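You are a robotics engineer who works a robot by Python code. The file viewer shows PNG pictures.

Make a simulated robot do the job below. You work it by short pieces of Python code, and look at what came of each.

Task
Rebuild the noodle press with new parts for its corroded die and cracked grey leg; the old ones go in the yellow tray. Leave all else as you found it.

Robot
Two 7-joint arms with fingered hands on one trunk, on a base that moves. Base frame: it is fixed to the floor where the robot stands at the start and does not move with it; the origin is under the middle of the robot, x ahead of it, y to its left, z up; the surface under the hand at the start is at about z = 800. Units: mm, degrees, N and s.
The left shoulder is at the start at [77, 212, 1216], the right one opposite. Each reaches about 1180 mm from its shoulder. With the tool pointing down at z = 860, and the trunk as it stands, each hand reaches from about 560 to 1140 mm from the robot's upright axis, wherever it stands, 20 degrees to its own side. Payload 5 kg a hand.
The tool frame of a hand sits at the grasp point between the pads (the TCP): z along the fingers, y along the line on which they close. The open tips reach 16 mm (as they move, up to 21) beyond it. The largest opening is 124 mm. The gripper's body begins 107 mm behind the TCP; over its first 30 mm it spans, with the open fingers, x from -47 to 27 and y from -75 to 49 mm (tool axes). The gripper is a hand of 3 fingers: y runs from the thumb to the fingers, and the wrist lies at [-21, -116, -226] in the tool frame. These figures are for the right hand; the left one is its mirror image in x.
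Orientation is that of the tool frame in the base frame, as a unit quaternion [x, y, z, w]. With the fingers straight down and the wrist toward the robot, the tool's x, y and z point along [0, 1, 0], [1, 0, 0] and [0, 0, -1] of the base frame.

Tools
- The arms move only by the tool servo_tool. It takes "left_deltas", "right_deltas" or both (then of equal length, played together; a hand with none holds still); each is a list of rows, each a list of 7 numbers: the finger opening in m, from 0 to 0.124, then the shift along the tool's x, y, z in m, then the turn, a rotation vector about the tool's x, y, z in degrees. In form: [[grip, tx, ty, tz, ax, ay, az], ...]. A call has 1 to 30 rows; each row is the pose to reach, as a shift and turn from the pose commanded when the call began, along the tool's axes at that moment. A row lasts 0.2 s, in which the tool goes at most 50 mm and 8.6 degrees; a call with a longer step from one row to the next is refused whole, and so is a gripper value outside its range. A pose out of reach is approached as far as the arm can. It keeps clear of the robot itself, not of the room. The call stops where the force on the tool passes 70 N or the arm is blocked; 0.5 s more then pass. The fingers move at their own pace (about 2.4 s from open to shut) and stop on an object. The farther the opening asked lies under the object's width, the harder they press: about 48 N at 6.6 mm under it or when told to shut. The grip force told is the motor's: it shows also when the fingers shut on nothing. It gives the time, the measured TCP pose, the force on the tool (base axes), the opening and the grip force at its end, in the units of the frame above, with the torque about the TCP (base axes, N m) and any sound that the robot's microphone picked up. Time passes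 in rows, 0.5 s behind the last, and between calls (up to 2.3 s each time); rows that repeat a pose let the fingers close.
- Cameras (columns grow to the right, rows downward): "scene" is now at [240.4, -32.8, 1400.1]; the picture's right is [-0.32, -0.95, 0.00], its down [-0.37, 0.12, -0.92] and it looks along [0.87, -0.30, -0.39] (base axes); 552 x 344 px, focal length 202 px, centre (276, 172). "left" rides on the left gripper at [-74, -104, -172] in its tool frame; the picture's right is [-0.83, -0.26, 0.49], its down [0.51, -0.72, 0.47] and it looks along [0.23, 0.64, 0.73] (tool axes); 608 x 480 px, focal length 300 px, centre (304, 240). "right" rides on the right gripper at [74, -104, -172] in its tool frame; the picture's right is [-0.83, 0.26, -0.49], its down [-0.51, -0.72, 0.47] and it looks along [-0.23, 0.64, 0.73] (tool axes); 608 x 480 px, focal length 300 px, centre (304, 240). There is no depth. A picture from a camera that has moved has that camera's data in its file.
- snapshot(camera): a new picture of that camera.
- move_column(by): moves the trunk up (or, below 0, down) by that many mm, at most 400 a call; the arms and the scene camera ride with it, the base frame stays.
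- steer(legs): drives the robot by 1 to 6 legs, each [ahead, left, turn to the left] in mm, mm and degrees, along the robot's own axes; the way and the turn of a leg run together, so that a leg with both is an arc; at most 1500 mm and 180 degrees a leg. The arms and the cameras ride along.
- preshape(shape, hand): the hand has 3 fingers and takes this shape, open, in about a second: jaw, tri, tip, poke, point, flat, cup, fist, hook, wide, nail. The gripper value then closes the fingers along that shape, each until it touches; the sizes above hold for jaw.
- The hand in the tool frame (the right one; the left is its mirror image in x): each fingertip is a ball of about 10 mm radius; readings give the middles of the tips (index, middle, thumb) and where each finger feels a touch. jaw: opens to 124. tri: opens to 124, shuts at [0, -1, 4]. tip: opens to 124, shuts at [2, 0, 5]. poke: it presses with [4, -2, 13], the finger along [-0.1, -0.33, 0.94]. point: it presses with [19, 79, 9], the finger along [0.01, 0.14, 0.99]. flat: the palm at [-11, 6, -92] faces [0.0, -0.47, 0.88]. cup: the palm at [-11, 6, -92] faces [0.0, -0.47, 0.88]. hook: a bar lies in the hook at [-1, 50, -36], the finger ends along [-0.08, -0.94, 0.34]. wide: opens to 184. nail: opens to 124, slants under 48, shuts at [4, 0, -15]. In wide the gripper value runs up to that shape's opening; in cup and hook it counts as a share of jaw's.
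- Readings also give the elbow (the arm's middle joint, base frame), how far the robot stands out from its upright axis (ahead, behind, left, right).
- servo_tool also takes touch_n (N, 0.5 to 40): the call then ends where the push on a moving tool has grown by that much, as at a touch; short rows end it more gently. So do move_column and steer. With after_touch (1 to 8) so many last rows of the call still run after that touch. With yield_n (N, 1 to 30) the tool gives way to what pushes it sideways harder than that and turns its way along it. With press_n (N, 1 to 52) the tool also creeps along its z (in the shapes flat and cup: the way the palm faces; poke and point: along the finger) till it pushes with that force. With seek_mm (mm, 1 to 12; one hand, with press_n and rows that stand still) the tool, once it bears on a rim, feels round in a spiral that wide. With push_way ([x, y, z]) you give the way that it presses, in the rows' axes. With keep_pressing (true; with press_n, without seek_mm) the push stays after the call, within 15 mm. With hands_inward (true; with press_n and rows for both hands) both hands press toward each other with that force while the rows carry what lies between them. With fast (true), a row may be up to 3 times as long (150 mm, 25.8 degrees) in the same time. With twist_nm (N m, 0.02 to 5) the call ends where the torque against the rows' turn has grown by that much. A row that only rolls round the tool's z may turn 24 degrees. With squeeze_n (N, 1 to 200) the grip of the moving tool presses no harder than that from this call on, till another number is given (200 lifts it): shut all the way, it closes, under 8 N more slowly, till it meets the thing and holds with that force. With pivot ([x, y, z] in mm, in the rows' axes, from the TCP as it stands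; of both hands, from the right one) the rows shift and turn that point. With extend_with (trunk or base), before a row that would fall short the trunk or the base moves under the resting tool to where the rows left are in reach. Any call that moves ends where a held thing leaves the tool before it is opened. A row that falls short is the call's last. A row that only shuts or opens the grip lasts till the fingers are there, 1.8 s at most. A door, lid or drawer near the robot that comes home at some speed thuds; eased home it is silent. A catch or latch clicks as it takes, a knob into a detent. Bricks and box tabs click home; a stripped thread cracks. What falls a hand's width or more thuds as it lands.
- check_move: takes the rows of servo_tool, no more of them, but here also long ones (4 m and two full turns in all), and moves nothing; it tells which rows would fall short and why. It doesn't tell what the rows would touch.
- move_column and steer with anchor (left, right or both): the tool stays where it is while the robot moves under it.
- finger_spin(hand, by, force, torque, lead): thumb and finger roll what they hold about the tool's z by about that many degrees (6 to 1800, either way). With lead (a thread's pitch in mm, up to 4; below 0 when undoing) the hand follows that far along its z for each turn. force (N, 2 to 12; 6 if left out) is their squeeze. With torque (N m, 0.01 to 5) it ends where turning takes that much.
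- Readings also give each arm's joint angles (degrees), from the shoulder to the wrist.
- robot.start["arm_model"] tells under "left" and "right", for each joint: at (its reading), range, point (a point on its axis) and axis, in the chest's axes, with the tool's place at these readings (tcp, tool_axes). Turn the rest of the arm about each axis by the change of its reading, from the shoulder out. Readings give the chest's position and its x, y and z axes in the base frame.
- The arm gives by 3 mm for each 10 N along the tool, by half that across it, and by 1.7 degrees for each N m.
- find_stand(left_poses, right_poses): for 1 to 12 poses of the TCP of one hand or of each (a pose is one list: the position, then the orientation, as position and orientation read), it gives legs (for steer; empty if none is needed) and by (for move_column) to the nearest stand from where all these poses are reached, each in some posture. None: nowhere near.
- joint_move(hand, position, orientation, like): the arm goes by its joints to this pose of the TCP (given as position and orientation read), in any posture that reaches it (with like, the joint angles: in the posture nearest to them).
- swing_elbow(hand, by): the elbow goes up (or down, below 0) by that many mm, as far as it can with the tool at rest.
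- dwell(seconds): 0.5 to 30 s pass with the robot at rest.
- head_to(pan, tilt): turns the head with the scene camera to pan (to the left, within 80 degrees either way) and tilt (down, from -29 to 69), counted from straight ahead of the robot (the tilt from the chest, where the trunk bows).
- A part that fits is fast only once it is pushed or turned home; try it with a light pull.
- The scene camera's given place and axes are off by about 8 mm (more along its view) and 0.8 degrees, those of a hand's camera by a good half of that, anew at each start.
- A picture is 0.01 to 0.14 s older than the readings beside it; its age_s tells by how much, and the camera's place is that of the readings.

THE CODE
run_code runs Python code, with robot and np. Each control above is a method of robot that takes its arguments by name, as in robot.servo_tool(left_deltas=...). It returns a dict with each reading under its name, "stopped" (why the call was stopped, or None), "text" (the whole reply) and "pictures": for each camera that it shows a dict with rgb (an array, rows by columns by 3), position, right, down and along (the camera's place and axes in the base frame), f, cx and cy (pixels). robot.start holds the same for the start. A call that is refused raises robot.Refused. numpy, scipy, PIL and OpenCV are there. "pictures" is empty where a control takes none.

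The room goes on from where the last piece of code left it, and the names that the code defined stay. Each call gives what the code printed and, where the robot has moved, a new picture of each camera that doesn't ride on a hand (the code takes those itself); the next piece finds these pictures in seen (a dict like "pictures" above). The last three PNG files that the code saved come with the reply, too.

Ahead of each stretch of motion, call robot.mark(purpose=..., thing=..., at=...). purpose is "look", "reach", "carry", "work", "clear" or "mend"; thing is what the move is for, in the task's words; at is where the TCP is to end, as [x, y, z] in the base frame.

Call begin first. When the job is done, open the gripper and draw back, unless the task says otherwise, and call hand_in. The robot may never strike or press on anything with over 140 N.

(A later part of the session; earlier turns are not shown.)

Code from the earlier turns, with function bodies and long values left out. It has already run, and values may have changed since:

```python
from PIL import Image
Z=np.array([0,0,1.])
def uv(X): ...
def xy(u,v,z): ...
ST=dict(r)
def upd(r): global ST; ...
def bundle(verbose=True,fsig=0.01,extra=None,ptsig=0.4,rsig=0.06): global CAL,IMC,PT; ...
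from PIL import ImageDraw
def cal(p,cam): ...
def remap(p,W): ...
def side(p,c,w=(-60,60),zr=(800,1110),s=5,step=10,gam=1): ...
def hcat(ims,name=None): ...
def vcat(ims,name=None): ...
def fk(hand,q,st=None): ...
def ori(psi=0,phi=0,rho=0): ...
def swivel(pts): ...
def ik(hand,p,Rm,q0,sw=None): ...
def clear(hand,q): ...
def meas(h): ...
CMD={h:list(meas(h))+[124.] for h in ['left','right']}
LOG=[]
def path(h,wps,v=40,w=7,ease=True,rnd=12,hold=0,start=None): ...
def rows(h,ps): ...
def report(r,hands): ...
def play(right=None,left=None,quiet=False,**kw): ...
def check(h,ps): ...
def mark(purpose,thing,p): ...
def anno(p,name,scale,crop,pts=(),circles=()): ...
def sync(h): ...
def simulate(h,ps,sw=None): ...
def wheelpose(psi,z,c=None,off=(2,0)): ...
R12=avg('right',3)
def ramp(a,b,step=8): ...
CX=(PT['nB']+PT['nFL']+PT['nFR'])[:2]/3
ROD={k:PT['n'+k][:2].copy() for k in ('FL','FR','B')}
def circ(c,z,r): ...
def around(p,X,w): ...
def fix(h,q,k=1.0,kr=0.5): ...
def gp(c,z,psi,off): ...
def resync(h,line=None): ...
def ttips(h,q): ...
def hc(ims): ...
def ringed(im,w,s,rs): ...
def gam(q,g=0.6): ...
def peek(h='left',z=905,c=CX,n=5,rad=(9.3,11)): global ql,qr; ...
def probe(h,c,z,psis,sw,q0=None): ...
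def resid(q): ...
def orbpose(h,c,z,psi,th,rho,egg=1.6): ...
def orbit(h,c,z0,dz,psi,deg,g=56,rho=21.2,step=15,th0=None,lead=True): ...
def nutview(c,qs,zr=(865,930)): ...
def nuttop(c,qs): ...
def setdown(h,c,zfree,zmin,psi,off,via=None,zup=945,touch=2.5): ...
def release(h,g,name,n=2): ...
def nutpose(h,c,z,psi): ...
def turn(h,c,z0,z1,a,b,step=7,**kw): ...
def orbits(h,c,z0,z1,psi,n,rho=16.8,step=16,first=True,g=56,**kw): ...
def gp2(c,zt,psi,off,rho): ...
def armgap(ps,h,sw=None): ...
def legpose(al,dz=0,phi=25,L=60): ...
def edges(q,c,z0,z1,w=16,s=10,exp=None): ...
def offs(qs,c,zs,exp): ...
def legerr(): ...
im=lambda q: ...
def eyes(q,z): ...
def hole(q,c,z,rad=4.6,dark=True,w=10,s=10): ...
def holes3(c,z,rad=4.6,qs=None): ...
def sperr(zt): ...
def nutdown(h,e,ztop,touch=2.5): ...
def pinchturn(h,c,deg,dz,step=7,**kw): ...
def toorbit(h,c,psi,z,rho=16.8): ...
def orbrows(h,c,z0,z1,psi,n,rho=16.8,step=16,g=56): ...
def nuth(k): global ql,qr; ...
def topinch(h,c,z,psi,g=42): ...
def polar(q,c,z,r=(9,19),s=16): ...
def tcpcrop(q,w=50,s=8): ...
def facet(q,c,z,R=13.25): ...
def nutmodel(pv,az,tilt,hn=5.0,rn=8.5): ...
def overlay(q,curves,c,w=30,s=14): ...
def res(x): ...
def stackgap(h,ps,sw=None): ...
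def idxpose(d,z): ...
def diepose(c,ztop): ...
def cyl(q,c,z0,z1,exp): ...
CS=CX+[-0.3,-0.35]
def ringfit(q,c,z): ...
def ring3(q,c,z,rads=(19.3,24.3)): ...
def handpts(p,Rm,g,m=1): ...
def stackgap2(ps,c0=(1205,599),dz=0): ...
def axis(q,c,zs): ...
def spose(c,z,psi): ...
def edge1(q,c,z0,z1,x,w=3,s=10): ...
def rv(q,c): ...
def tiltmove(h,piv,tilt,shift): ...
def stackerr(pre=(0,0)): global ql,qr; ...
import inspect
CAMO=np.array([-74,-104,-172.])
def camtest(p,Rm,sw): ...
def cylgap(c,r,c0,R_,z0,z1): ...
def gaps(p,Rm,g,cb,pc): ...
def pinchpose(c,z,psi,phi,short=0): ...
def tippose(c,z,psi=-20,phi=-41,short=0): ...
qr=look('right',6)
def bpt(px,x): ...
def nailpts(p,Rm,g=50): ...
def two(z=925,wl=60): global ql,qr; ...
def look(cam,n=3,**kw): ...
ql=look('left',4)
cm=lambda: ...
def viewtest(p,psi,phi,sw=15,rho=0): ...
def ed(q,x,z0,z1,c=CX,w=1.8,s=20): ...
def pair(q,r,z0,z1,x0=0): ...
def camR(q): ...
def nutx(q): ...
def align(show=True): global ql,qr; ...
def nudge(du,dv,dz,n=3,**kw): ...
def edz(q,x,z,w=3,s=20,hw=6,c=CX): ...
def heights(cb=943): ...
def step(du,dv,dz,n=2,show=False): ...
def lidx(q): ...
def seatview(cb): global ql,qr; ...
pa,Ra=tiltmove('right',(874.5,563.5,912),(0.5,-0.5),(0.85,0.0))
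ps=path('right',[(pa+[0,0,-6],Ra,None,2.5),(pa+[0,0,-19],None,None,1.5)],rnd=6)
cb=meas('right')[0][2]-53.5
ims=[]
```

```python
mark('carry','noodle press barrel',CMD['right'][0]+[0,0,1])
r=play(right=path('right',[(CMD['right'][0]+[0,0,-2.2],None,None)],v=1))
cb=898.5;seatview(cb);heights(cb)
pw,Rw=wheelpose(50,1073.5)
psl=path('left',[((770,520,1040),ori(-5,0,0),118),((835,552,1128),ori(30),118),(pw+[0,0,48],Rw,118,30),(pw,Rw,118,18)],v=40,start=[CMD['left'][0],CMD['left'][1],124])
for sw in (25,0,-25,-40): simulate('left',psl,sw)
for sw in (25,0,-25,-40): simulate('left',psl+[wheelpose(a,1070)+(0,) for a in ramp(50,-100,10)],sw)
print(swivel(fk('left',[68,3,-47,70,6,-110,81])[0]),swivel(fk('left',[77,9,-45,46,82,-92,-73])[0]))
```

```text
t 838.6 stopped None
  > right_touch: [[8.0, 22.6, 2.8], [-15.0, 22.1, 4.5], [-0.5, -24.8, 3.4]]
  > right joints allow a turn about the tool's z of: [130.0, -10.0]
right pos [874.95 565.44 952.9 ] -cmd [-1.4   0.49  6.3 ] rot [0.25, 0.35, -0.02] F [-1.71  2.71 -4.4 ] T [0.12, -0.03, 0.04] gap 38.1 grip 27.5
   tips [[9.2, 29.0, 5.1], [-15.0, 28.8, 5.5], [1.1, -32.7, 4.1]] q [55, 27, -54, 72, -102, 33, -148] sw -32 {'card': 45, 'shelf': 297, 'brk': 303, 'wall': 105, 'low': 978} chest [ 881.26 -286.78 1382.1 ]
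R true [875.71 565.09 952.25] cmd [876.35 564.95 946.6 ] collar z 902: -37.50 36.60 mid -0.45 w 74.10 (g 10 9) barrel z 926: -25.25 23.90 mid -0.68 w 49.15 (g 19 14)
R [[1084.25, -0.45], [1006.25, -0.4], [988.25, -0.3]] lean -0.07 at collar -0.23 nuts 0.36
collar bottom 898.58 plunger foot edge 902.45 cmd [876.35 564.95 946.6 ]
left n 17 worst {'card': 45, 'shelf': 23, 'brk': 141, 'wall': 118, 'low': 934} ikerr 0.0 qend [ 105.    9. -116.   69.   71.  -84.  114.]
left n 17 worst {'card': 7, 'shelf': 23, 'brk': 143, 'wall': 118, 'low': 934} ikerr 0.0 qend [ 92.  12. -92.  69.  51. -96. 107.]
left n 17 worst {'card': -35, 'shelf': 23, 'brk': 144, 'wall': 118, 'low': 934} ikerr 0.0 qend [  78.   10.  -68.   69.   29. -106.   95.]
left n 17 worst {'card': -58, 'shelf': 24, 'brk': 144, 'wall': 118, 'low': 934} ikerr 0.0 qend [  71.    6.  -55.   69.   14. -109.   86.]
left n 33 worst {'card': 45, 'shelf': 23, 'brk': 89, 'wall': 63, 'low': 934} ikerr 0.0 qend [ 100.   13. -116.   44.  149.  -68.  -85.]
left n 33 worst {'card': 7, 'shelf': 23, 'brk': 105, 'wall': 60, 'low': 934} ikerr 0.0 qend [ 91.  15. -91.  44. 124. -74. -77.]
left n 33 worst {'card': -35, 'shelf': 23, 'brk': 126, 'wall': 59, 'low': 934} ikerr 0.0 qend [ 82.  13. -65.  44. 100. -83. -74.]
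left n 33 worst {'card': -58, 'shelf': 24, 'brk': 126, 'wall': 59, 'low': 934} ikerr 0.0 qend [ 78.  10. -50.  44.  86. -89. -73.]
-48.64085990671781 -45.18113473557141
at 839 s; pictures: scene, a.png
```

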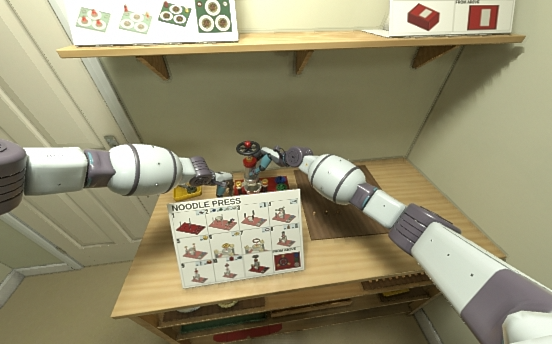

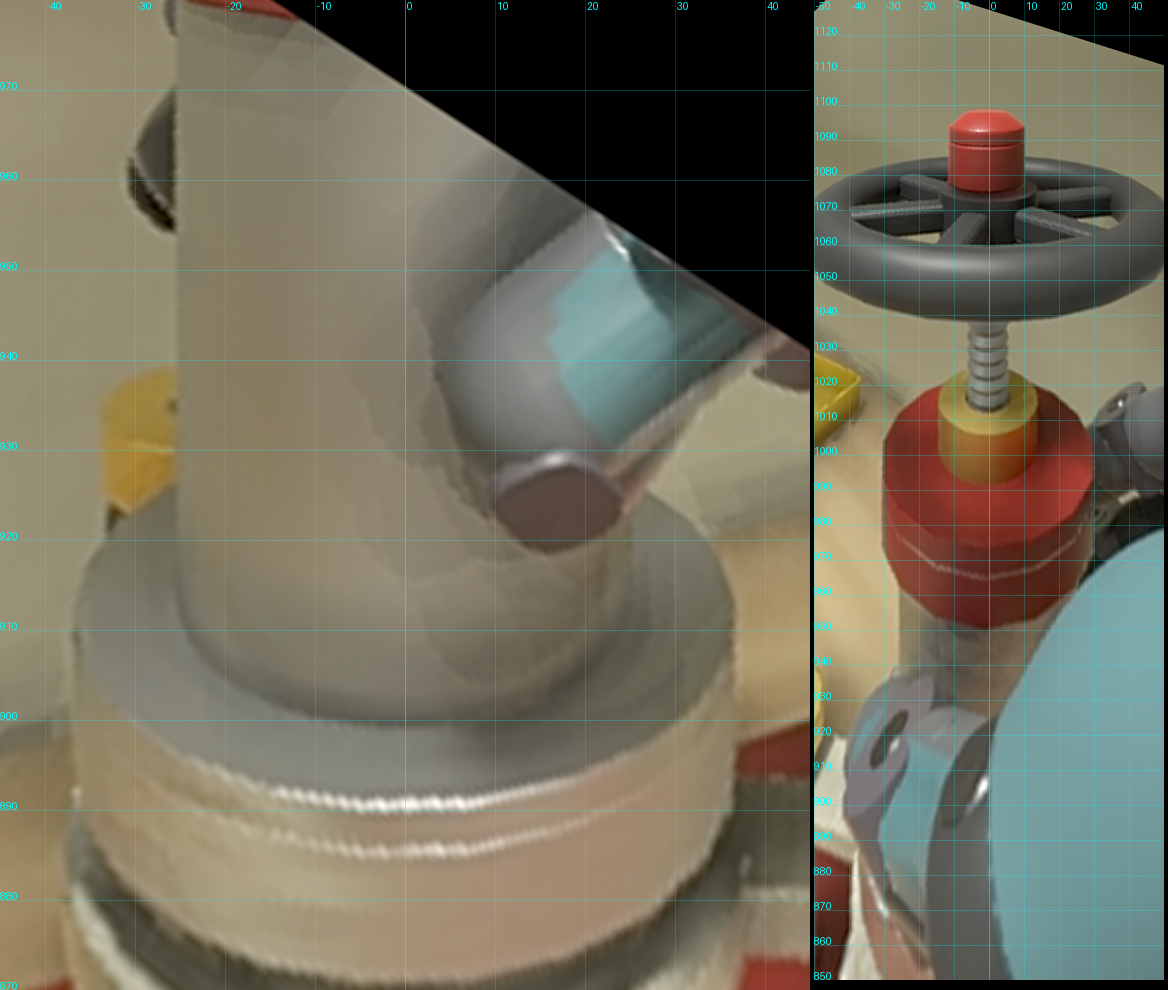

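```python
pw,Rw=wheelpose(50,1073.5)
mark('reach','wheel of the noodle press',pw)
upd(robot.preshape(shape='jaw',hand='left'));CMD['left'][2]=124
psl=path('left',[((755,515,960),ori(-18,0,2),120,30),((770,535,1085),ori(0),120),((835,552,1106),ori(28),120),(pw+[0,0,28],Rw,120,25)],v=40)
p,Rm,_=CMD['right'];p=p+[0,0,2];zt=Rm[:,2]
psr=[(p,Rm,46),(p,Rm,58),(p,Rm,70)]+path('right',[(p-70*zt,None,74),((1000,598,1000),None,74)],v=22,start=[p,Rm,70])
simulate('left',psl);simulate('right',psr);print(len(psl),len(psr),np.round(zt,2))
print(stackgap2(psr,CX,898.6-808+0).min(0) if False else '')
c,rr=handpts(*psr[-1]);print('wall',(725-c[:,1]-rr).min())
r=play(left=psl,right=psr);ST['right_touch']=None
ql=look('left',5);qr=look('right',8);print(ql['true'],qr['true'])
hcat([side(qr,CX,w=(-75,75),zr=(860,1140),s=3.5,step=10,gam=.8),anno(gam(ql),None,2,(0,0,608,480))],'a.png')
```

```text
left n 16 worst {'card': 44, 'shelf': 42, 'brk': 144, 'wall': 118, 'low': 929} ikerr 0.0 qend [ 108.    9. -116.   70.   74.  -84.  113.]
right n 12 worst {'card': 44, 'shelf': 242, 'brk': 239, 'wall': 72, 'low': 973} ikerr 0.0 qend [  57.   33.  -48.   67.  -89.   41. -162.]
16 12 [-0.76 -0.04 -0.64]

wall 42.97405772113939
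t 845.8 stopped None
  > left joints allow a turn about the tool's z of: [170.0, -60.0]
  > right joints allow a turn about the tool's z of: [120.0, 0.0]
right pos [1000.04  597.83 1006.6 ] -cmd [ 0.04 -0.17  6.6 ] rot [0.25, 0.19, -0.11] F [ 0.19 -0.6  -0.4 ] T [-0.0, -0.03, 0.05] gap 73.0 grip 0.0
   tips [[7.1, 45.1, 5.3], [-16.0, 46.5, 4.9], [0.6, -48.4, 4.4]] q [57, 33, -48, 67, -89, 41, -162] sw -32 {'card': 152, 'shelf': 236, 'brk': 234, 'wall': 71, 'low': 1033} chest [ 881.07 -287.04 1382.6 ]
left pos [ 877.08  567.1  1100.3 ] -cmd [ 0.63  1.73 -1.2 ] rot [-0.07, 0.25, -0.19] F [-0.34  0.99  1.3 ] T [-0.0, -0.03, -0.03] gap 117.8 grip 0.0
   tips [[-8.0, 68.8, 4.7], [15.8, 70.0, 5.5], [0.4, -71.4, 3.4]] q [105, 10, -112, 69, 70, -86, 112] sw 22 {'card': 238, 'shelf': 42, 'brk': 143, 'wall': 116, 'low': 1166} chest [ 881.07 -287.04 1382.6 ]
locate left 3 res 0.06 tcp corr [-0.95 -0.92  0.5 ] rot [-0.02, -0.09, 0.06]
locate right 4 res 0.08 tcp corr [-0.49  0.04  0.51] rot [0.02, -0.04, 0.04]
[ 878.23  565.45 1100.91] [1000.87  598.22 1005.61]
at 846 s; pictures: scene, a.png
```

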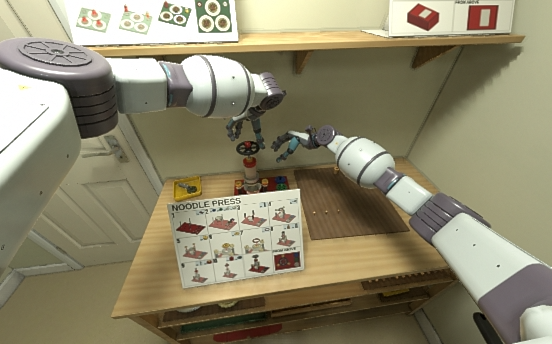

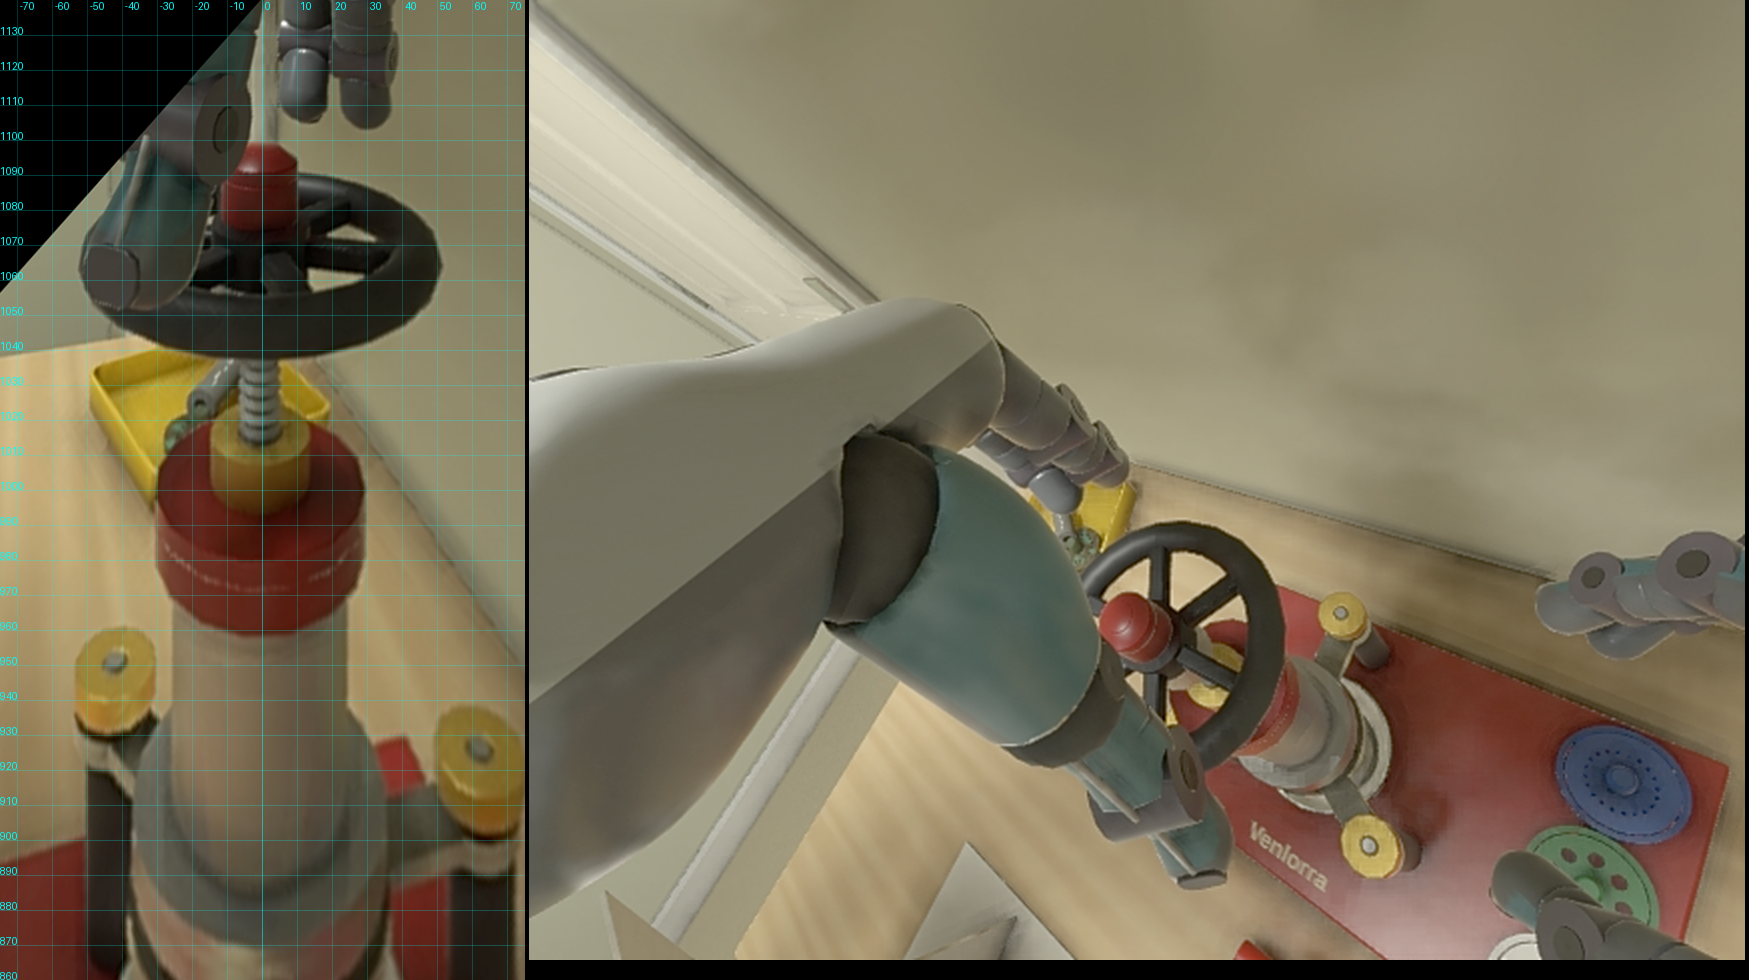

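```python
for a,b in ((80,50),(95,50),(50,-105),(50,-115)):
    ps=[wheelpose(x,1068)+(0,) for x in ramp(a,b,10)];simulate('left',ps);armgap(ps,'left')
for a in (95,80,-105,-115):
    q,e=ik('left',*wheelpose(a,1068),ST['left_joint angles'],22);print(a,np.round(q),clear('left',q),wheelpose(a,1068)[0]+wheelpose(a,1068)[1]@CAMO)
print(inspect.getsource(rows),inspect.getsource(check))
```

```text
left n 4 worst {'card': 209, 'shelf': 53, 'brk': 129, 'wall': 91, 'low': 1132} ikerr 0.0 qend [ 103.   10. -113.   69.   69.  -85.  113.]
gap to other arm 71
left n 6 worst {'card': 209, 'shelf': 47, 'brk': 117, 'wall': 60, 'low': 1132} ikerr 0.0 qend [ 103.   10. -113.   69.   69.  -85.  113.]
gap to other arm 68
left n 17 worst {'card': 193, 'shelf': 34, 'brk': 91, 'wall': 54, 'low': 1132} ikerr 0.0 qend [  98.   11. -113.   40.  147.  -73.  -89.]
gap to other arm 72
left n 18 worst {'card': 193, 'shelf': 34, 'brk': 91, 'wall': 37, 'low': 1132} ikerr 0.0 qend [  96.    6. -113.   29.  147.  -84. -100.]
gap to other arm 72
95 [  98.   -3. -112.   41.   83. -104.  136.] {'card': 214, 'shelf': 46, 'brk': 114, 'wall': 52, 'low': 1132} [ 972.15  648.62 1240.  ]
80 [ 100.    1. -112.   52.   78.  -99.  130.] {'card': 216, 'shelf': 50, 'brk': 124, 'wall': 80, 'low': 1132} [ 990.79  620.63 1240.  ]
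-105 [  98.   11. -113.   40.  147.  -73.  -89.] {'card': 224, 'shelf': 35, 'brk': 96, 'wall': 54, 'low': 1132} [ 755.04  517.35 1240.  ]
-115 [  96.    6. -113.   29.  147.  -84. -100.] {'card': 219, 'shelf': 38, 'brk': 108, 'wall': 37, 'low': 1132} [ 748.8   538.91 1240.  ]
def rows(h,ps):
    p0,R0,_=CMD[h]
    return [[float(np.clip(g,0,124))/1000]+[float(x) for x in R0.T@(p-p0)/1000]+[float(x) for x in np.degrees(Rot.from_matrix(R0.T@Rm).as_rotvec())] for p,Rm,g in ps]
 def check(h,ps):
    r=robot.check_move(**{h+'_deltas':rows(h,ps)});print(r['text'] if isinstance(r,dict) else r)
at 846 s; pictures: none, as the robot has not moved
```

```python
for sw in (0,10,22,32,42):
    o=[]
    for a in (75,40,0,-30,-60,-80,-100):
        q,e=ik('left',*wheelpose(a,1071),ST['left_joint angles'],sw);c=clear('left',q);o.append((a,c['shelf'],int(q[4]),int(q[5])))
    print(sw,o)
```

```text
0 [(75, 73, 56, -106), (40, 73, 49, -91), (0, 77, 52, -67), (-30, 80, 69, -51), (-60, 77, 99, -50), (-80, 63, 115, -59), (-100, 53, 123, -74)]
10 [(75, 62, 66, -102), (40, 73, 57, -86), (0, 77, 57, -61), (-30, 79, 75, -45), (-60, 65, 109, -44), (-80, 51, 125, -55), (-100, 43, 133, -71)]
22 [(75, 51, 76, -96), (40, 71, 66, -79), (0, 76, 64, -54), (-30, 72, 82, -37), (-60, 50, 122, -38), (-80, 37, 139, -51), (-100, 32, 146, -68)]
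32 [(75, 43, 85, -91), (40, 63, 73, -73), (0, 74, 69, -48), (-30, 63, 89, -30), (-60, 40, 135, -33), (-80, 27, 151, -48), (-100, 23, 156, -66)]
42 [(75, 37, 94, -87), (40, 58, 81, -67), (0, 69, 74, -41), (-30, 56, 97, -24), (-60, 32, 150, -30), (-80, 18, 163, -46), (-100, 18, 163, -65)]
at 846 s; pictures: none, as the robot has not moved
```

```python
WC=CS-np.array([1.0,0.1]);WZ=1071.3;A0,A1=72,-100
def wp_(a,z): return wheelpose(a,z,WC)
mark('reach','wheel of the noodle press',wp_(A0,WZ)[0])
ps=path('left',[(*wp_(A0,WZ),118)],v=10,w=7)
ps+=[(*wp_(A0,WZ),108),(*wp_(A0,WZ),0)]
r=play(left=ps,squeeze_n=18)
TURN=0
def lidz(q):
    # height of the bush's near top edge and foot in the right view
    c=uv(q['position']);D=np.linalg.norm(CX-c[:2]);return c[2]-(c[2]-edz(q,-0.8,LZ,w=2.6,hw=3))*(D-14.3)/D
qr=look('right',6);LZ=993;print(edz(qr,-0.8,993,hw=3),lidz(qr))
hcat([side(qr,CX,w=(-75,75),zr=(860,1140),s=3.5,step=10,gam=.8)],'a.png')
```

```text
t 849.2 stopped None
  > left_mean force: [-0.13, 0.29, -0.13]
  > left_touch: [[-7.9, 50.2, 4.9], [14.9, 50.1, 4.9], [-0.4, -48.4, -0.4]]
  > right_mean force: [-0.31, -0.05, -0.15]
  > left joints allow a turn about the tool's z of: [190.0, -40.0]
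left pos [ 876.82  566.79 1067.7 ] -cmd [ 2.33  1.49 -3.6 ] rot [0.15, 0.6, -0.09] F [-1.28  0.06  0.6 ] T [0.05, 0.21, -0.05] gap 101.7 grip 17.9
   tips [[-7.7, 57.5, 4.9], [16.6, 58.5, 4.7], [-0.5, -56.3, 4.8]] q [101, 4, -112, 58, 75, -96, 125] sw 21 {'card': 215, 'shelf': 55, 'brk': 130, 'wall': 96, 'low': 1133} chest [ 881.62 -285.41 1381.1 ]
locate right 3 res 0.08 tcp corr [ 0.03 -0.51 -0.23] rot [-0.04, -0.0, 0.0]
992.75 1003.6485887101096
at 849 s; pictures: scene, a.png
```

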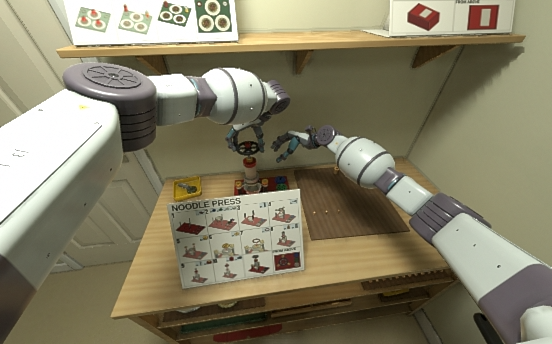

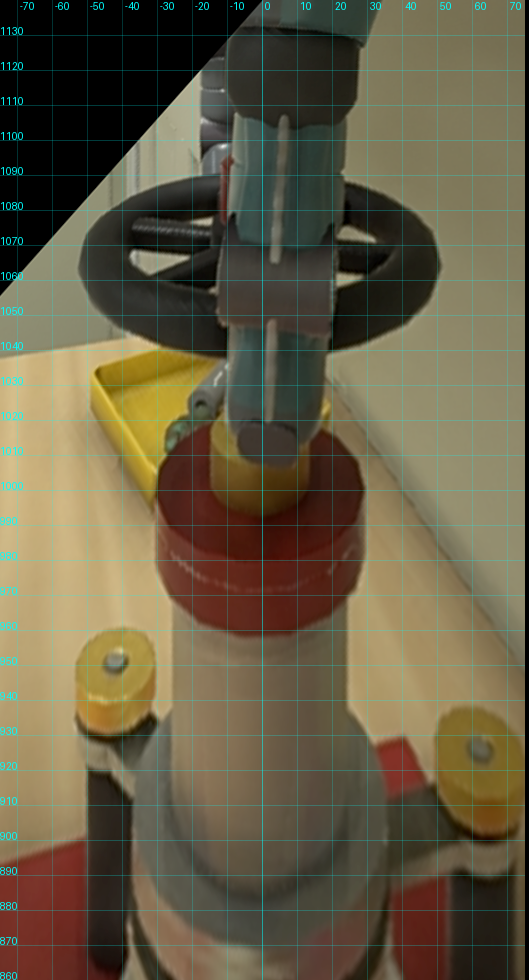

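```python
def turn_(a0,a1,twist=0.4,stepd=8.4):
    global TURN
    z=CMD['left'][0][2];mark('work','noodle press barrel',wp_(a1,z-1)[0])
    r=play(left=[wp_(a,z-(a0-a)/180)+(0,) for a in ramp(a0,a1,stepd)],twist_nm=twist,press_n=4)
    Rm=meas('left')[1];a=np.degrees(np.arctan2(-Rm[0,1],Rm[1,1]));TURN+=a0-a;print('psi %.0f total %.0f'%(a,TURN));return r,a
def watch(show=True):
    global qr,LZ
    qr=look('right',6,verbose=False);z=edz(qr,-0.8,LZ-0.5,w=1.6,hw=3);LZ=z;print('bush foot %.2f'%z,'down %.2f'%((992.75-z)*0.94))
    if show: hcat([side(qr,CX,w=(-75,75),zr=(860,1140),s=3.5,step=10,gam=.8)],'a.png')
LZ=992.75
r,a=turn_(A0,A1);watch()
```

```text
t 854.0 stopped None
  > left_touch: [[-9.0, 48.5, 5.5], [14.9, 47.5, 5.1], [-0.7, -50.7, 1.5]]
  > left joints allow a turn about the tool's z of: [20.0, -210.0]
left pos [ 875.1   562.84 1066.9 ] -cmd [ 1.58  1.42 -3.44] rot [0.36, -0.5, -0.15] F [-2.61 -3.73  4.6 ] T [-0.07, -0.3, 0.03] gap 97.7 grip 17.9
   tips [[-8.8, 54.1, 5.2], [15.7, 56.3, 4.3], [-2.2, -58.5, 3.8]] q [88, 15, -82, 44, 116, -77, -76] sw -8 {'card': 176, 'shelf': 65, 'brk': 114, 'wall': 60, 'low': 1132} chest [ 882.82 -286.89 1381.9 ]
psi -100 total 172
bush foot 992.25 down 0.47
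at 854 s; pictures: scene, a.png
```

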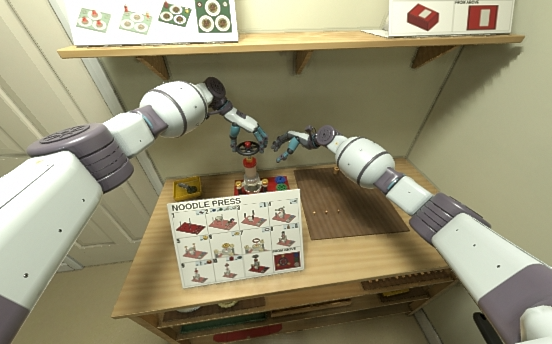

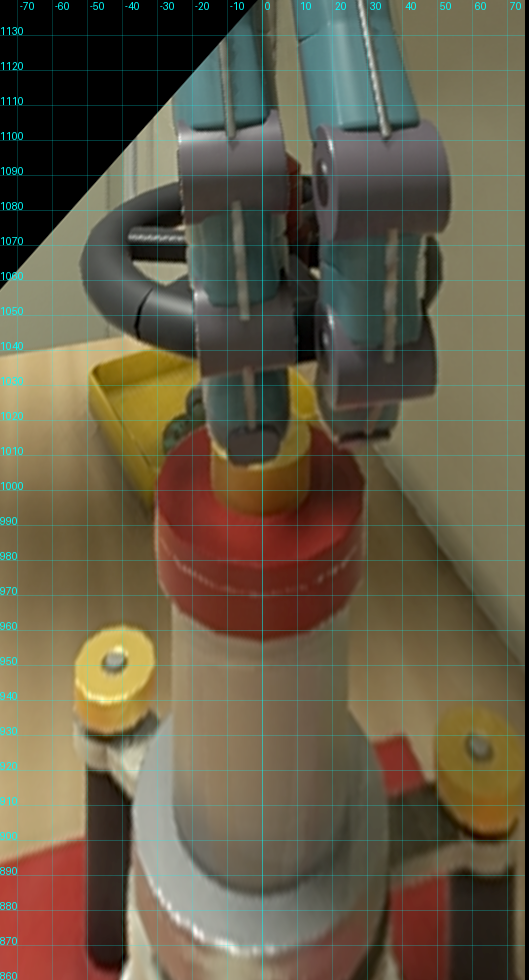

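```python
WC=WC+[-0.4,-0.5]
def back_(a_from,a_to,dz=1.2):
    p,Rm,_=CMD['left'];p=p+[0,0,dz];mark('reach','wheel of the noodle press',wp_(a_to,p[2])[0])
    ps=[(p,Rm,112),(p,Rm,120)]+[(p,ori(a),120) for a in ramp(a_from,a_to,20)]
    p2,R2=wp_(a_to,p[2]);ps+=[(p2,R2,109),(p2,R2,0)]
    r=play(left=ps,squeeze_n=18,quiet=True)
    if 'heard' in r['text']: report(r,['left'])
    print('regrip',meas('left')[0],'F',uv(r['left_wrist_force']),'gap',r['left_finger_gap'],r.get('left_touch'),'sw %.0f'%swivel(fk('left',r['left_joint angles'])[0]),clear('left',r['left_joint angles']));return r
r=back_(A1,A0)
if not r['stopped'] and 92<r['left_finger_gap']<108:
    r,a=turn_(A0,A1);watch()
```

```text
regrip [ 874.22  567.14 1065.7 ] F [-3.72  2.25  2.9 ] gap 108.5 [[-6.6, 48.0, -9.8], None, [0.7, -50.3, -4.2]] sw 10 {'card': 195, 'shelf': 68, 'brk': 136, 'wall': 98, 'low': 1129}
at 859 s; pictures: scene
```

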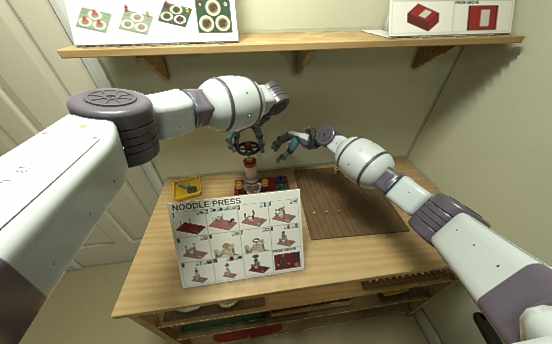

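```python
p,Rm,_=CMD['left'];p2=p+[-0.3,0,3.5]
mark('reach','wheel of the noodle press',p2)
r=play(left=[(p,Rm,113),(p2,Rm,112),(p2,Rm,0)],squeeze_n=18)
watch()
```

```text
t 861.1 stopped None
  > left_touch: [[-7.1, 49.7, -7.8], [13.2, 48.9, 4.7], [1.4, -48.9, -2.0]]
  > left joints allow a turn about the tool's z of: [190.0, -40.0]
left pos [ 876.38  565.85 1069.2 ] -cmd [ 2.59  1.06 -5.84] rot [0.03, -0.16, -0.45] F [ 1.46 -1.17  0.9 ] T [0.0, -0.02, -0.06] gap 107.0 grip 17.7
   tips [[-8.3, 61.0, 6.7], [14.6, 55.6, 4.8], [0.1, -57.2, 5.2]] q [96, 5, -102, 58, 65, -101, 123] sw 10 {'card': 198, 'shelf': 66, 'brk': 134, 'wall': 98, 'low': 1133} chest [ 880.27 -287.13 1380.9 ]
bush foot 991.60 down 1.08
at 861 s; pictures: scene, a.png
```

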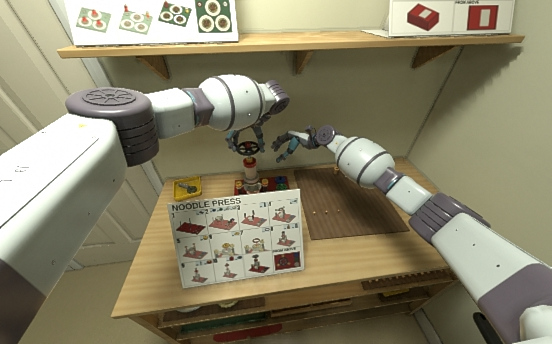

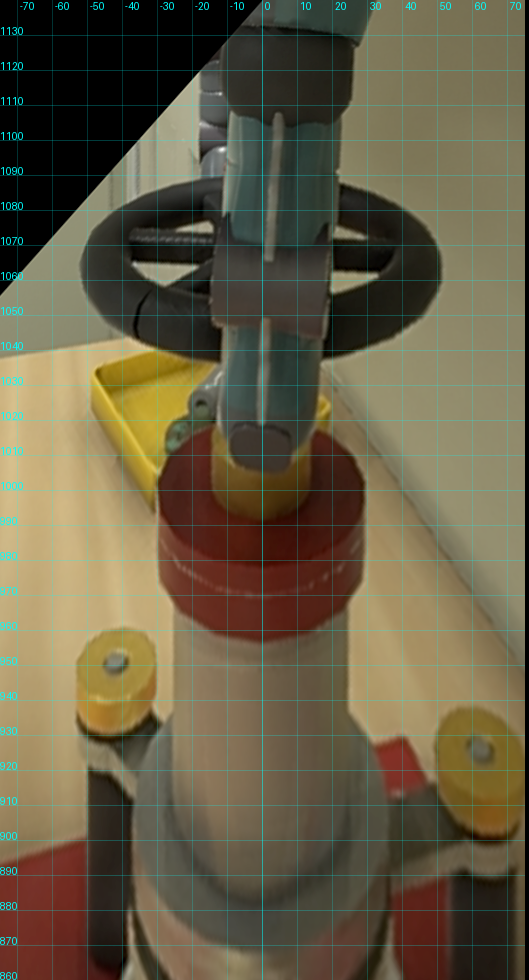

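```python
def cycle(twist=0.4):
    down=(992.75-LZ)*0.94
    r=back_(A1,A0,dz=1071.8-down-meas('left')[0][2]+3.3)
    if r['stopped'] or not 90<r['left_finger_gap']<110: return r,None
    r,a=turn_(A0,A1,twist);watch();return r,a
r,a=turn_(A0,A1);watch(False)
if not r['stopped']: r,a=cycle()
```

```text
t 865.9 stopped None
  > left_touch: [[-6.4, 48.6, -6.8], [14.6, 48.7, 4.3], [0.9, -49.6, -0.5]]
  > left joints allow a turn about the tool's z of: [20.0, -210.0]
left pos [ 875.07  561.34 1067.1 ] -cmd [ 1.95  0.42 -6.99] rot [0.1, -0.06, -0.04] F [-3.51 -1.79  4.7 ] T [-0.02, -0.19, 0.01] gap 106.6 grip 18.0
   tips [[-8.1, 60.5, 8.0], [16.1, 55.1, 4.6], [0.1, -57.2, 5.2]] q [87, 14, -78, 44, 112, -78, -76] sw -12 {'card': 169, 'shelf': 70, 'brk': 117, 'wall': 60, 'low': 1131} chest [ 880.51 -287.45 1380.9 ]
psi -100 total 344
bush foot 990.55 down 2.07
regrip [ 875.36  565.73 1071.3 ] F [-2.87  1.75 -0.3 ] gap 96.4 [[-7.6, 48.2, 4.9], [13.6, 47.5, 4.6], [-1.2, -50.8, 2.2]] sw 9 {'card': 197, 'shelf': 66, 'brk': 134, 'wall': 97, 'low': 1135}
t 876.5 stopped None
  > left_touch: [[-6.6, 46.2, 5.2], [13.3, 47.7, 4.9], [-1.6, -52.0, 2.0]]
  > left joints allow a turn about the tool's z of: [20.0, -210.0]
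left pos [ 875.69  562.03 1070.3 ] -cmd [ 2.56  1.11 -8.77] rot [0.42, -0.4, -0.41] F [-0.36 -0.01  3.4 ] T [-0.03, -0.13, 0.03] gap 96.3 grip 18.1
   tips [[-8.7, 54.8, 5.0], [14.7, 54.3, 5.6], [-0.1, -58.9, 3.7]] q [86, 14, -77, 44, 112, -79, -76] sw -13 {'card': 171, 'shelf': 67, 'brk': 116, 'wall': 60, 'low': 1135} chest [ 881.5  -287.97 1382.4 ]
psi -100 total 517
bush foot 989.65 down 2.91
at 877 s; pictures: scene, a.png
```

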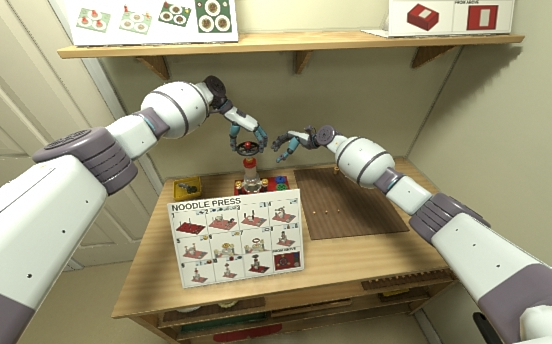

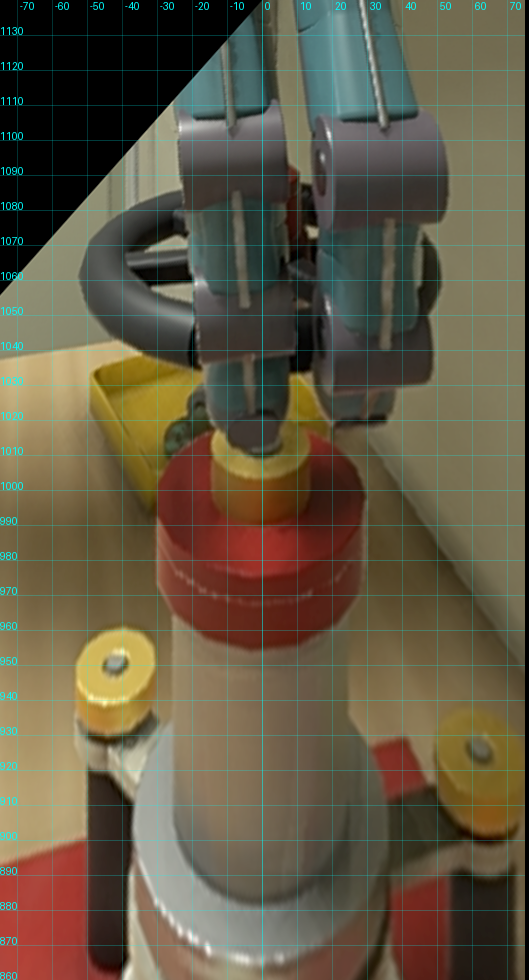

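```python
def cycle(twist=0.4,a0=None):
    down=(992.75-LZ)*0.94
    r=back_(A1,A0,dz=1071.5-down-meas('left')[0][2]+2.0)
    if r['stopped'] or not 90<r['left_finger_gap']<110: return r,None
    r,a=turn_(A0,A1,twist);watch();return r,a
for i in range(3):
    r,a=cycle()
    if r['stopped'] or a is None or 'heard' in r['text']: break
```

```text
regrip [ 875.91  565.14 1067.5 ] F [ 0.26 -0.18  0.3 ] gap 95.3 [[-8.3, 49.7, 5.2], [12.7, 51.0, 4.7], [-0.8, -48.5, 3.8]] sw 7 {'card': 192, 'shelf': 70, 'brk': 134, 'wall': 98, 'low': 1133}
t 886.8 stopped None
  > left_touch: [[-8.0, 49.2, 4.9], [13.1, 50.3, 3.9], [-1.2, -50.2, 3.7]]
  > left joints allow a turn about the tool's z of: [20.0, -210.0]
left pos [ 874.12  562.5  1065.9 ] -cmd [  0.99   1.57 -12.5 ] rot [0.32, 0.07, -0.15] F [-2.16 -0.08  5.3 ] T [-0.04, 0.08, 0.02] gap 92.3 grip 17.8
   tips [[-7.9, 56.1, 5.3], [16.0, 56.9, 4.0], [-1.0, -56.4, 4.2]] q [86, 14, -77, 44, 111, -79, -76] sw -14 {'card': 167, 'shelf': 71, 'brk': 119, 'wall': 60, 'low': 1130} chest [ 881.08 -287.9  1382.4 ]
psi -100 total 689
bush foot 988.45 down 4.04
regrip [ 875.63  566.55 1067.6 ] F [-0.82  0.28  1.7 ] gap 109.1 [[-6.6, 48.2, -5.6], None, [0.4, -48.9, 1.1]] sw -3 {'card': 174, 'shelf': 77, 'brk': 134, 'wall': 97, 'low': 1132}
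t 896.8 stopped None
  > left_touch: [[-6.8, 50.9, 6.2], [14.5, 49.8, 5.0], [0.2, -47.9, 4.0]]
  > left joints allow a turn about the tool's z of: [20.0, -210.0]
left pos [ 872.48  561.69 1063.6 ] -cmd [ -0.64   0.77 -17.4 ] rot [0.16, 0.04, -0.15] F [-5.68 -4.09  3.3 ] T [-0.0, 0.06, 0.08] gap 97.7 grip 18.0
   tips [[-9.3, 56.7, 6.3], [14.8, 56.8, 5.6], [-1.5, -55.1, 3.9]] q [84, 14, -72, 44, 106, -81, -75] sw -18 {'card': 157, 'shelf': 78, 'brk': 125, 'wall': 59, 'low': 1127} chest [ 880.33 -288.07 1381.1 ]
psi -100 total 861
bush foot 988.30 down 4.18
regrip [ 877.12  566.88 1066.7 ] F [-0.87  0.36  0.1 ] gap 109.3 [None, [13.4, 49.2, 4.8], None] sw -13 {'card': 154, 'shelf': 77, 'brk': 134, 'wall': 97, 'low': 1131}
t 906.9 stopped None
  > left_touch: [[-7.2, 48.1, -4.8], [12.9, 48.2, 5.5], [1.7, -51.0, 0.1]]
  > left joints allow a turn about the tool's z of: [20.0, -210.0]
left pos [ 874.99  561.28 1064.4 ] -cmd [  1.87   0.36 -21.36] rot [0.25, -0.02, -0.3] F [-1.75 -3.73  5.8 ] T [-0.04, -0.15, 0.05] gap 105.8 grip 18.3
   tips [[-8.2, 57.6, 7.9], [15.6, 54.9, 5.1], [-1.3, -57.8, 5.2]] q [83, 13, -67, 44, 102, -83, -75] sw -23 {'card': 152, 'shelf': 78, 'brk': 128, 'wall': 58, 'low': 1129} chest [ 881.68 -286.85 1380.5 ]
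psi -100 total 1033
bush foot 986.75 down 5.64
at 907 s; pictures: scene, a.png
```

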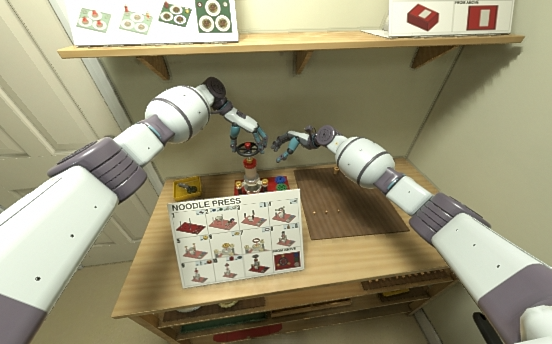

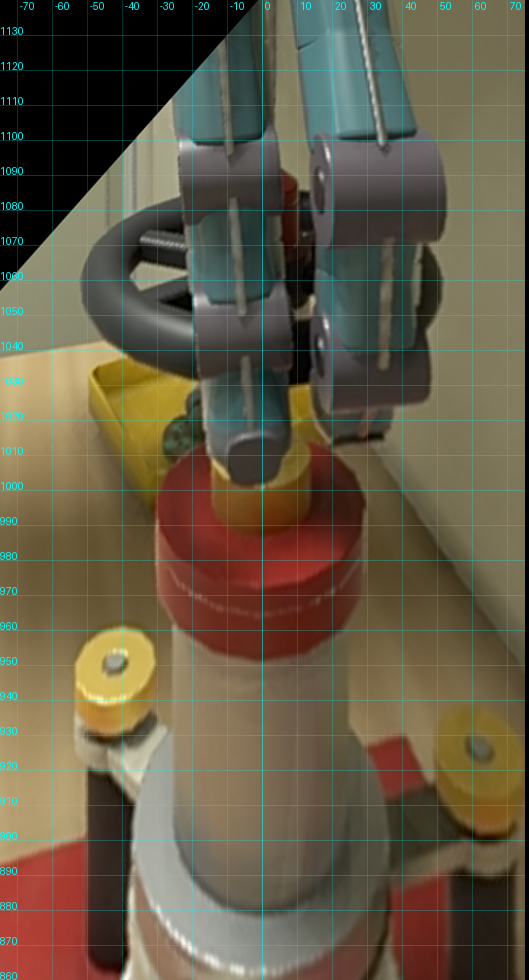

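```python
A0=50
p,Rm,_=CMD['left'];p=p+[0,0,1066.5-meas('left')[0][2]+2.0];mark('reach','wheel of the noodle press',wp_(A0,1066.5)[0])
ps=[(p,Rm,112),(p,Rm,120)]+[(p,ori(a),120) for a in ramp(A1,A0,20)]
p2,R2=wp_(A0,p[2]);ps+=[(p2,R2,109),(p2,R2,0),(p2,R2,0)]
r=play(left=ps,squeeze_n=18)
if not r['stopped']:
    z=CMD['left'][0][2];mark('work','noodle press barrel',wp_(-40,1066)[0])
    r=play(left=[wp_(a,z-(A0-a)/180)+(0,) for a in ramp(A0,-92,5)],twist_nm=0.4,press_n=4)
    Rm=meas('left')[1];a=np.degrees(np.arctan2(-Rm[0,1],Rm[1,1]));TURN+=A0-a;print('psi %.0f total %.0f'%(a,TURN));watch()
```

```text
t 916.4 stopped None
  > left_mean force: [-0.06, 0.24, 0.21]
  > left_touch: [[-6.9, 47.8, 4.7], [13.5, 48.3, 4.8], [1.9, -51.9, 1.8]]
  > right_mean force: [-0.34, -0.12, -0.26]
  > left joints allow a turn about the tool's z of: [170.0, -60.0]
left pos [ 875.6   565.91 1067.  ] -cmd [  0.84   1.49 -22.86] rot [0.16, -0.01, -0.19] F [-0.63  0.53  0.8 ] T [-0.06, -0.04, 0.01] gap 98.9 grip 17.8
   tips [[-7.7, 54.9, 5.4], [15.8, 54.3, 6.0], [-0.3, -58.7, 4.9]] q [82, 11, -75, 69, 35, -103, 99] sw -18 {'card': 131, 'shelf': 77, 'brk': 169, 'wall': 117, 'low': 1130} chest [ 880.98 -286.74 1380.5 ]
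t 920.1 stopped stopped in row 15 (left hand): the torque grew by the amount asked; the commanded pose is now the measured one
  > left_touch: [[-7.2, 47.8, 6.5], [14.0, 46.7, 5.3], [2.1, -51.4, 2.4]]
  > left joints allow a turn about the tool's z of: [100.0, -130.0]
  > stopped in row 15 (left hand): the torque grew by the amount asked; the commanded pose is now the measured one
left pos [ 877.53  563.23 1067.3 ] -cmd [  4.13   2.34 -21.77] rot [0.28, -0.01, 75.34] F [ 0.58 -0.81  0.1 ] T [0.02, 0.01, 0.18] gap 98.1 grip 17.7
   tips [[-9.2, 53.9, 6.3], [15.8, 54.3, 6.0], [0.2, -58.8, 3.8]] q [80, 25, -74, 81, 50, -66, 40] sw -16 {'card': 126, 'shelf': 85, 'brk': 196, 'wall': 110, 'low': 1130} chest [ 881.48 -286.75 1380.5 ]
psi -17 total 1100
bush foot 987.25 down 5.17
at 920 s; pictures: scene, a.png
```

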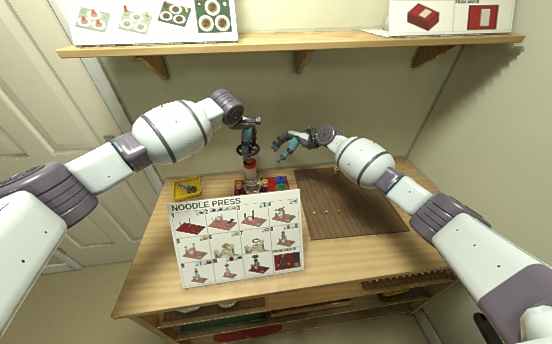

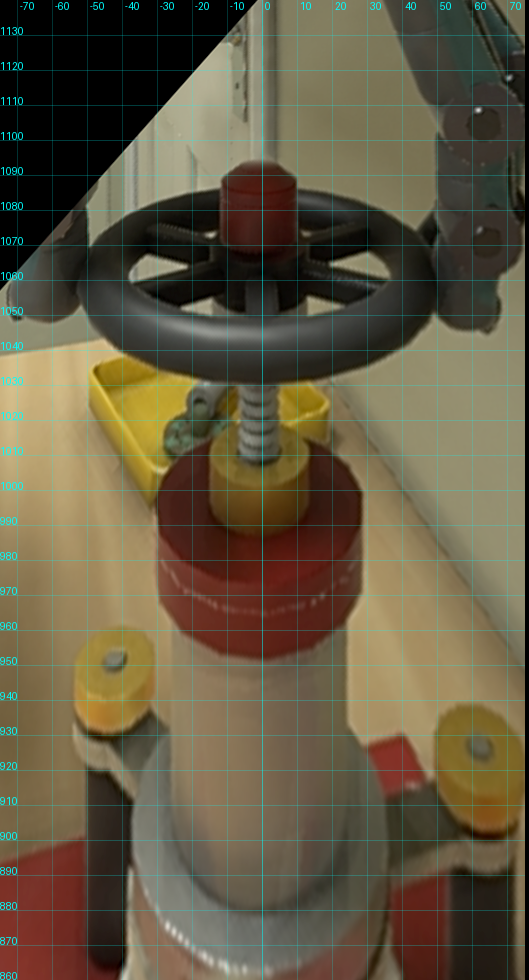

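```python
sync('left')
def nearview(q,rad,z0,z1,s=14,w=16,c=CS):
    # picture of the near side of an upright cylinder, true heights
    c3=xy(c[0],c[1],0);d=c3-np.array(q['position']);d[2]=0;d/=np.linalg.norm(d);rt=np.array([d[1],-d[0],0])
    a=np.arange(-w,w,1/s)+.5/s;z=np.arange(z1,z0,-1/s)-.5/s
    W=c3+a[None,:,None]*rt-np.sqrt(np.maximum(rad**2-a**2,0))[None,:,None]*d+z[:,None,None]*Z
    im=Image.fromarray((255*(remap(q,W)/255.)**.6).astype(np.uint8));D=ImageDraw.Draw(im,'RGBA')
    for zz in range(int(np.ceil(z0/2)*2),int(z1),2):
        y=(z1-zz)*s;D.line([(0,y),(im.width,y)],fill=(0,255,255,45));D.text((0,y-10),str(zz),fill=(0,255,255,255))
    return im
qr=look('right',12);q6=IMC['R6'];q12=cal(R12,'right')
r1=hcat([nearview(q,11,1058,1098) for q in (q6,q12,qr)]);r2=hcat([nearview(q,14.3,992,1016) for q in (q6,q12,qr)])
vcat([r1,r2],'a.png')
vcat([hcat([nearview(q,36.2,884,912,w=30,s=10) for q in (q6,qr)]),hcat([side(q,CX,w=(-75,75),zr=(860,970),s=4,gam=.7) for q in (q6,qr)])],'b.png')
print([hole(q,ROD[k],905.5,4.1) for q in (q6,qr) for k in ('FL','B')])
```

```text
locate right 5 res 0.14 tcp corr [-0.41  0.14 -0.24] rot [-0.01, -0.06, -0.05]
[array([ 0.1, -0.2]), array([ 0.4, -0.4]), array([0.2, 0.1]), array([0.2, 0.3])]
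at 920 s; pictures: a.png, b.png
```

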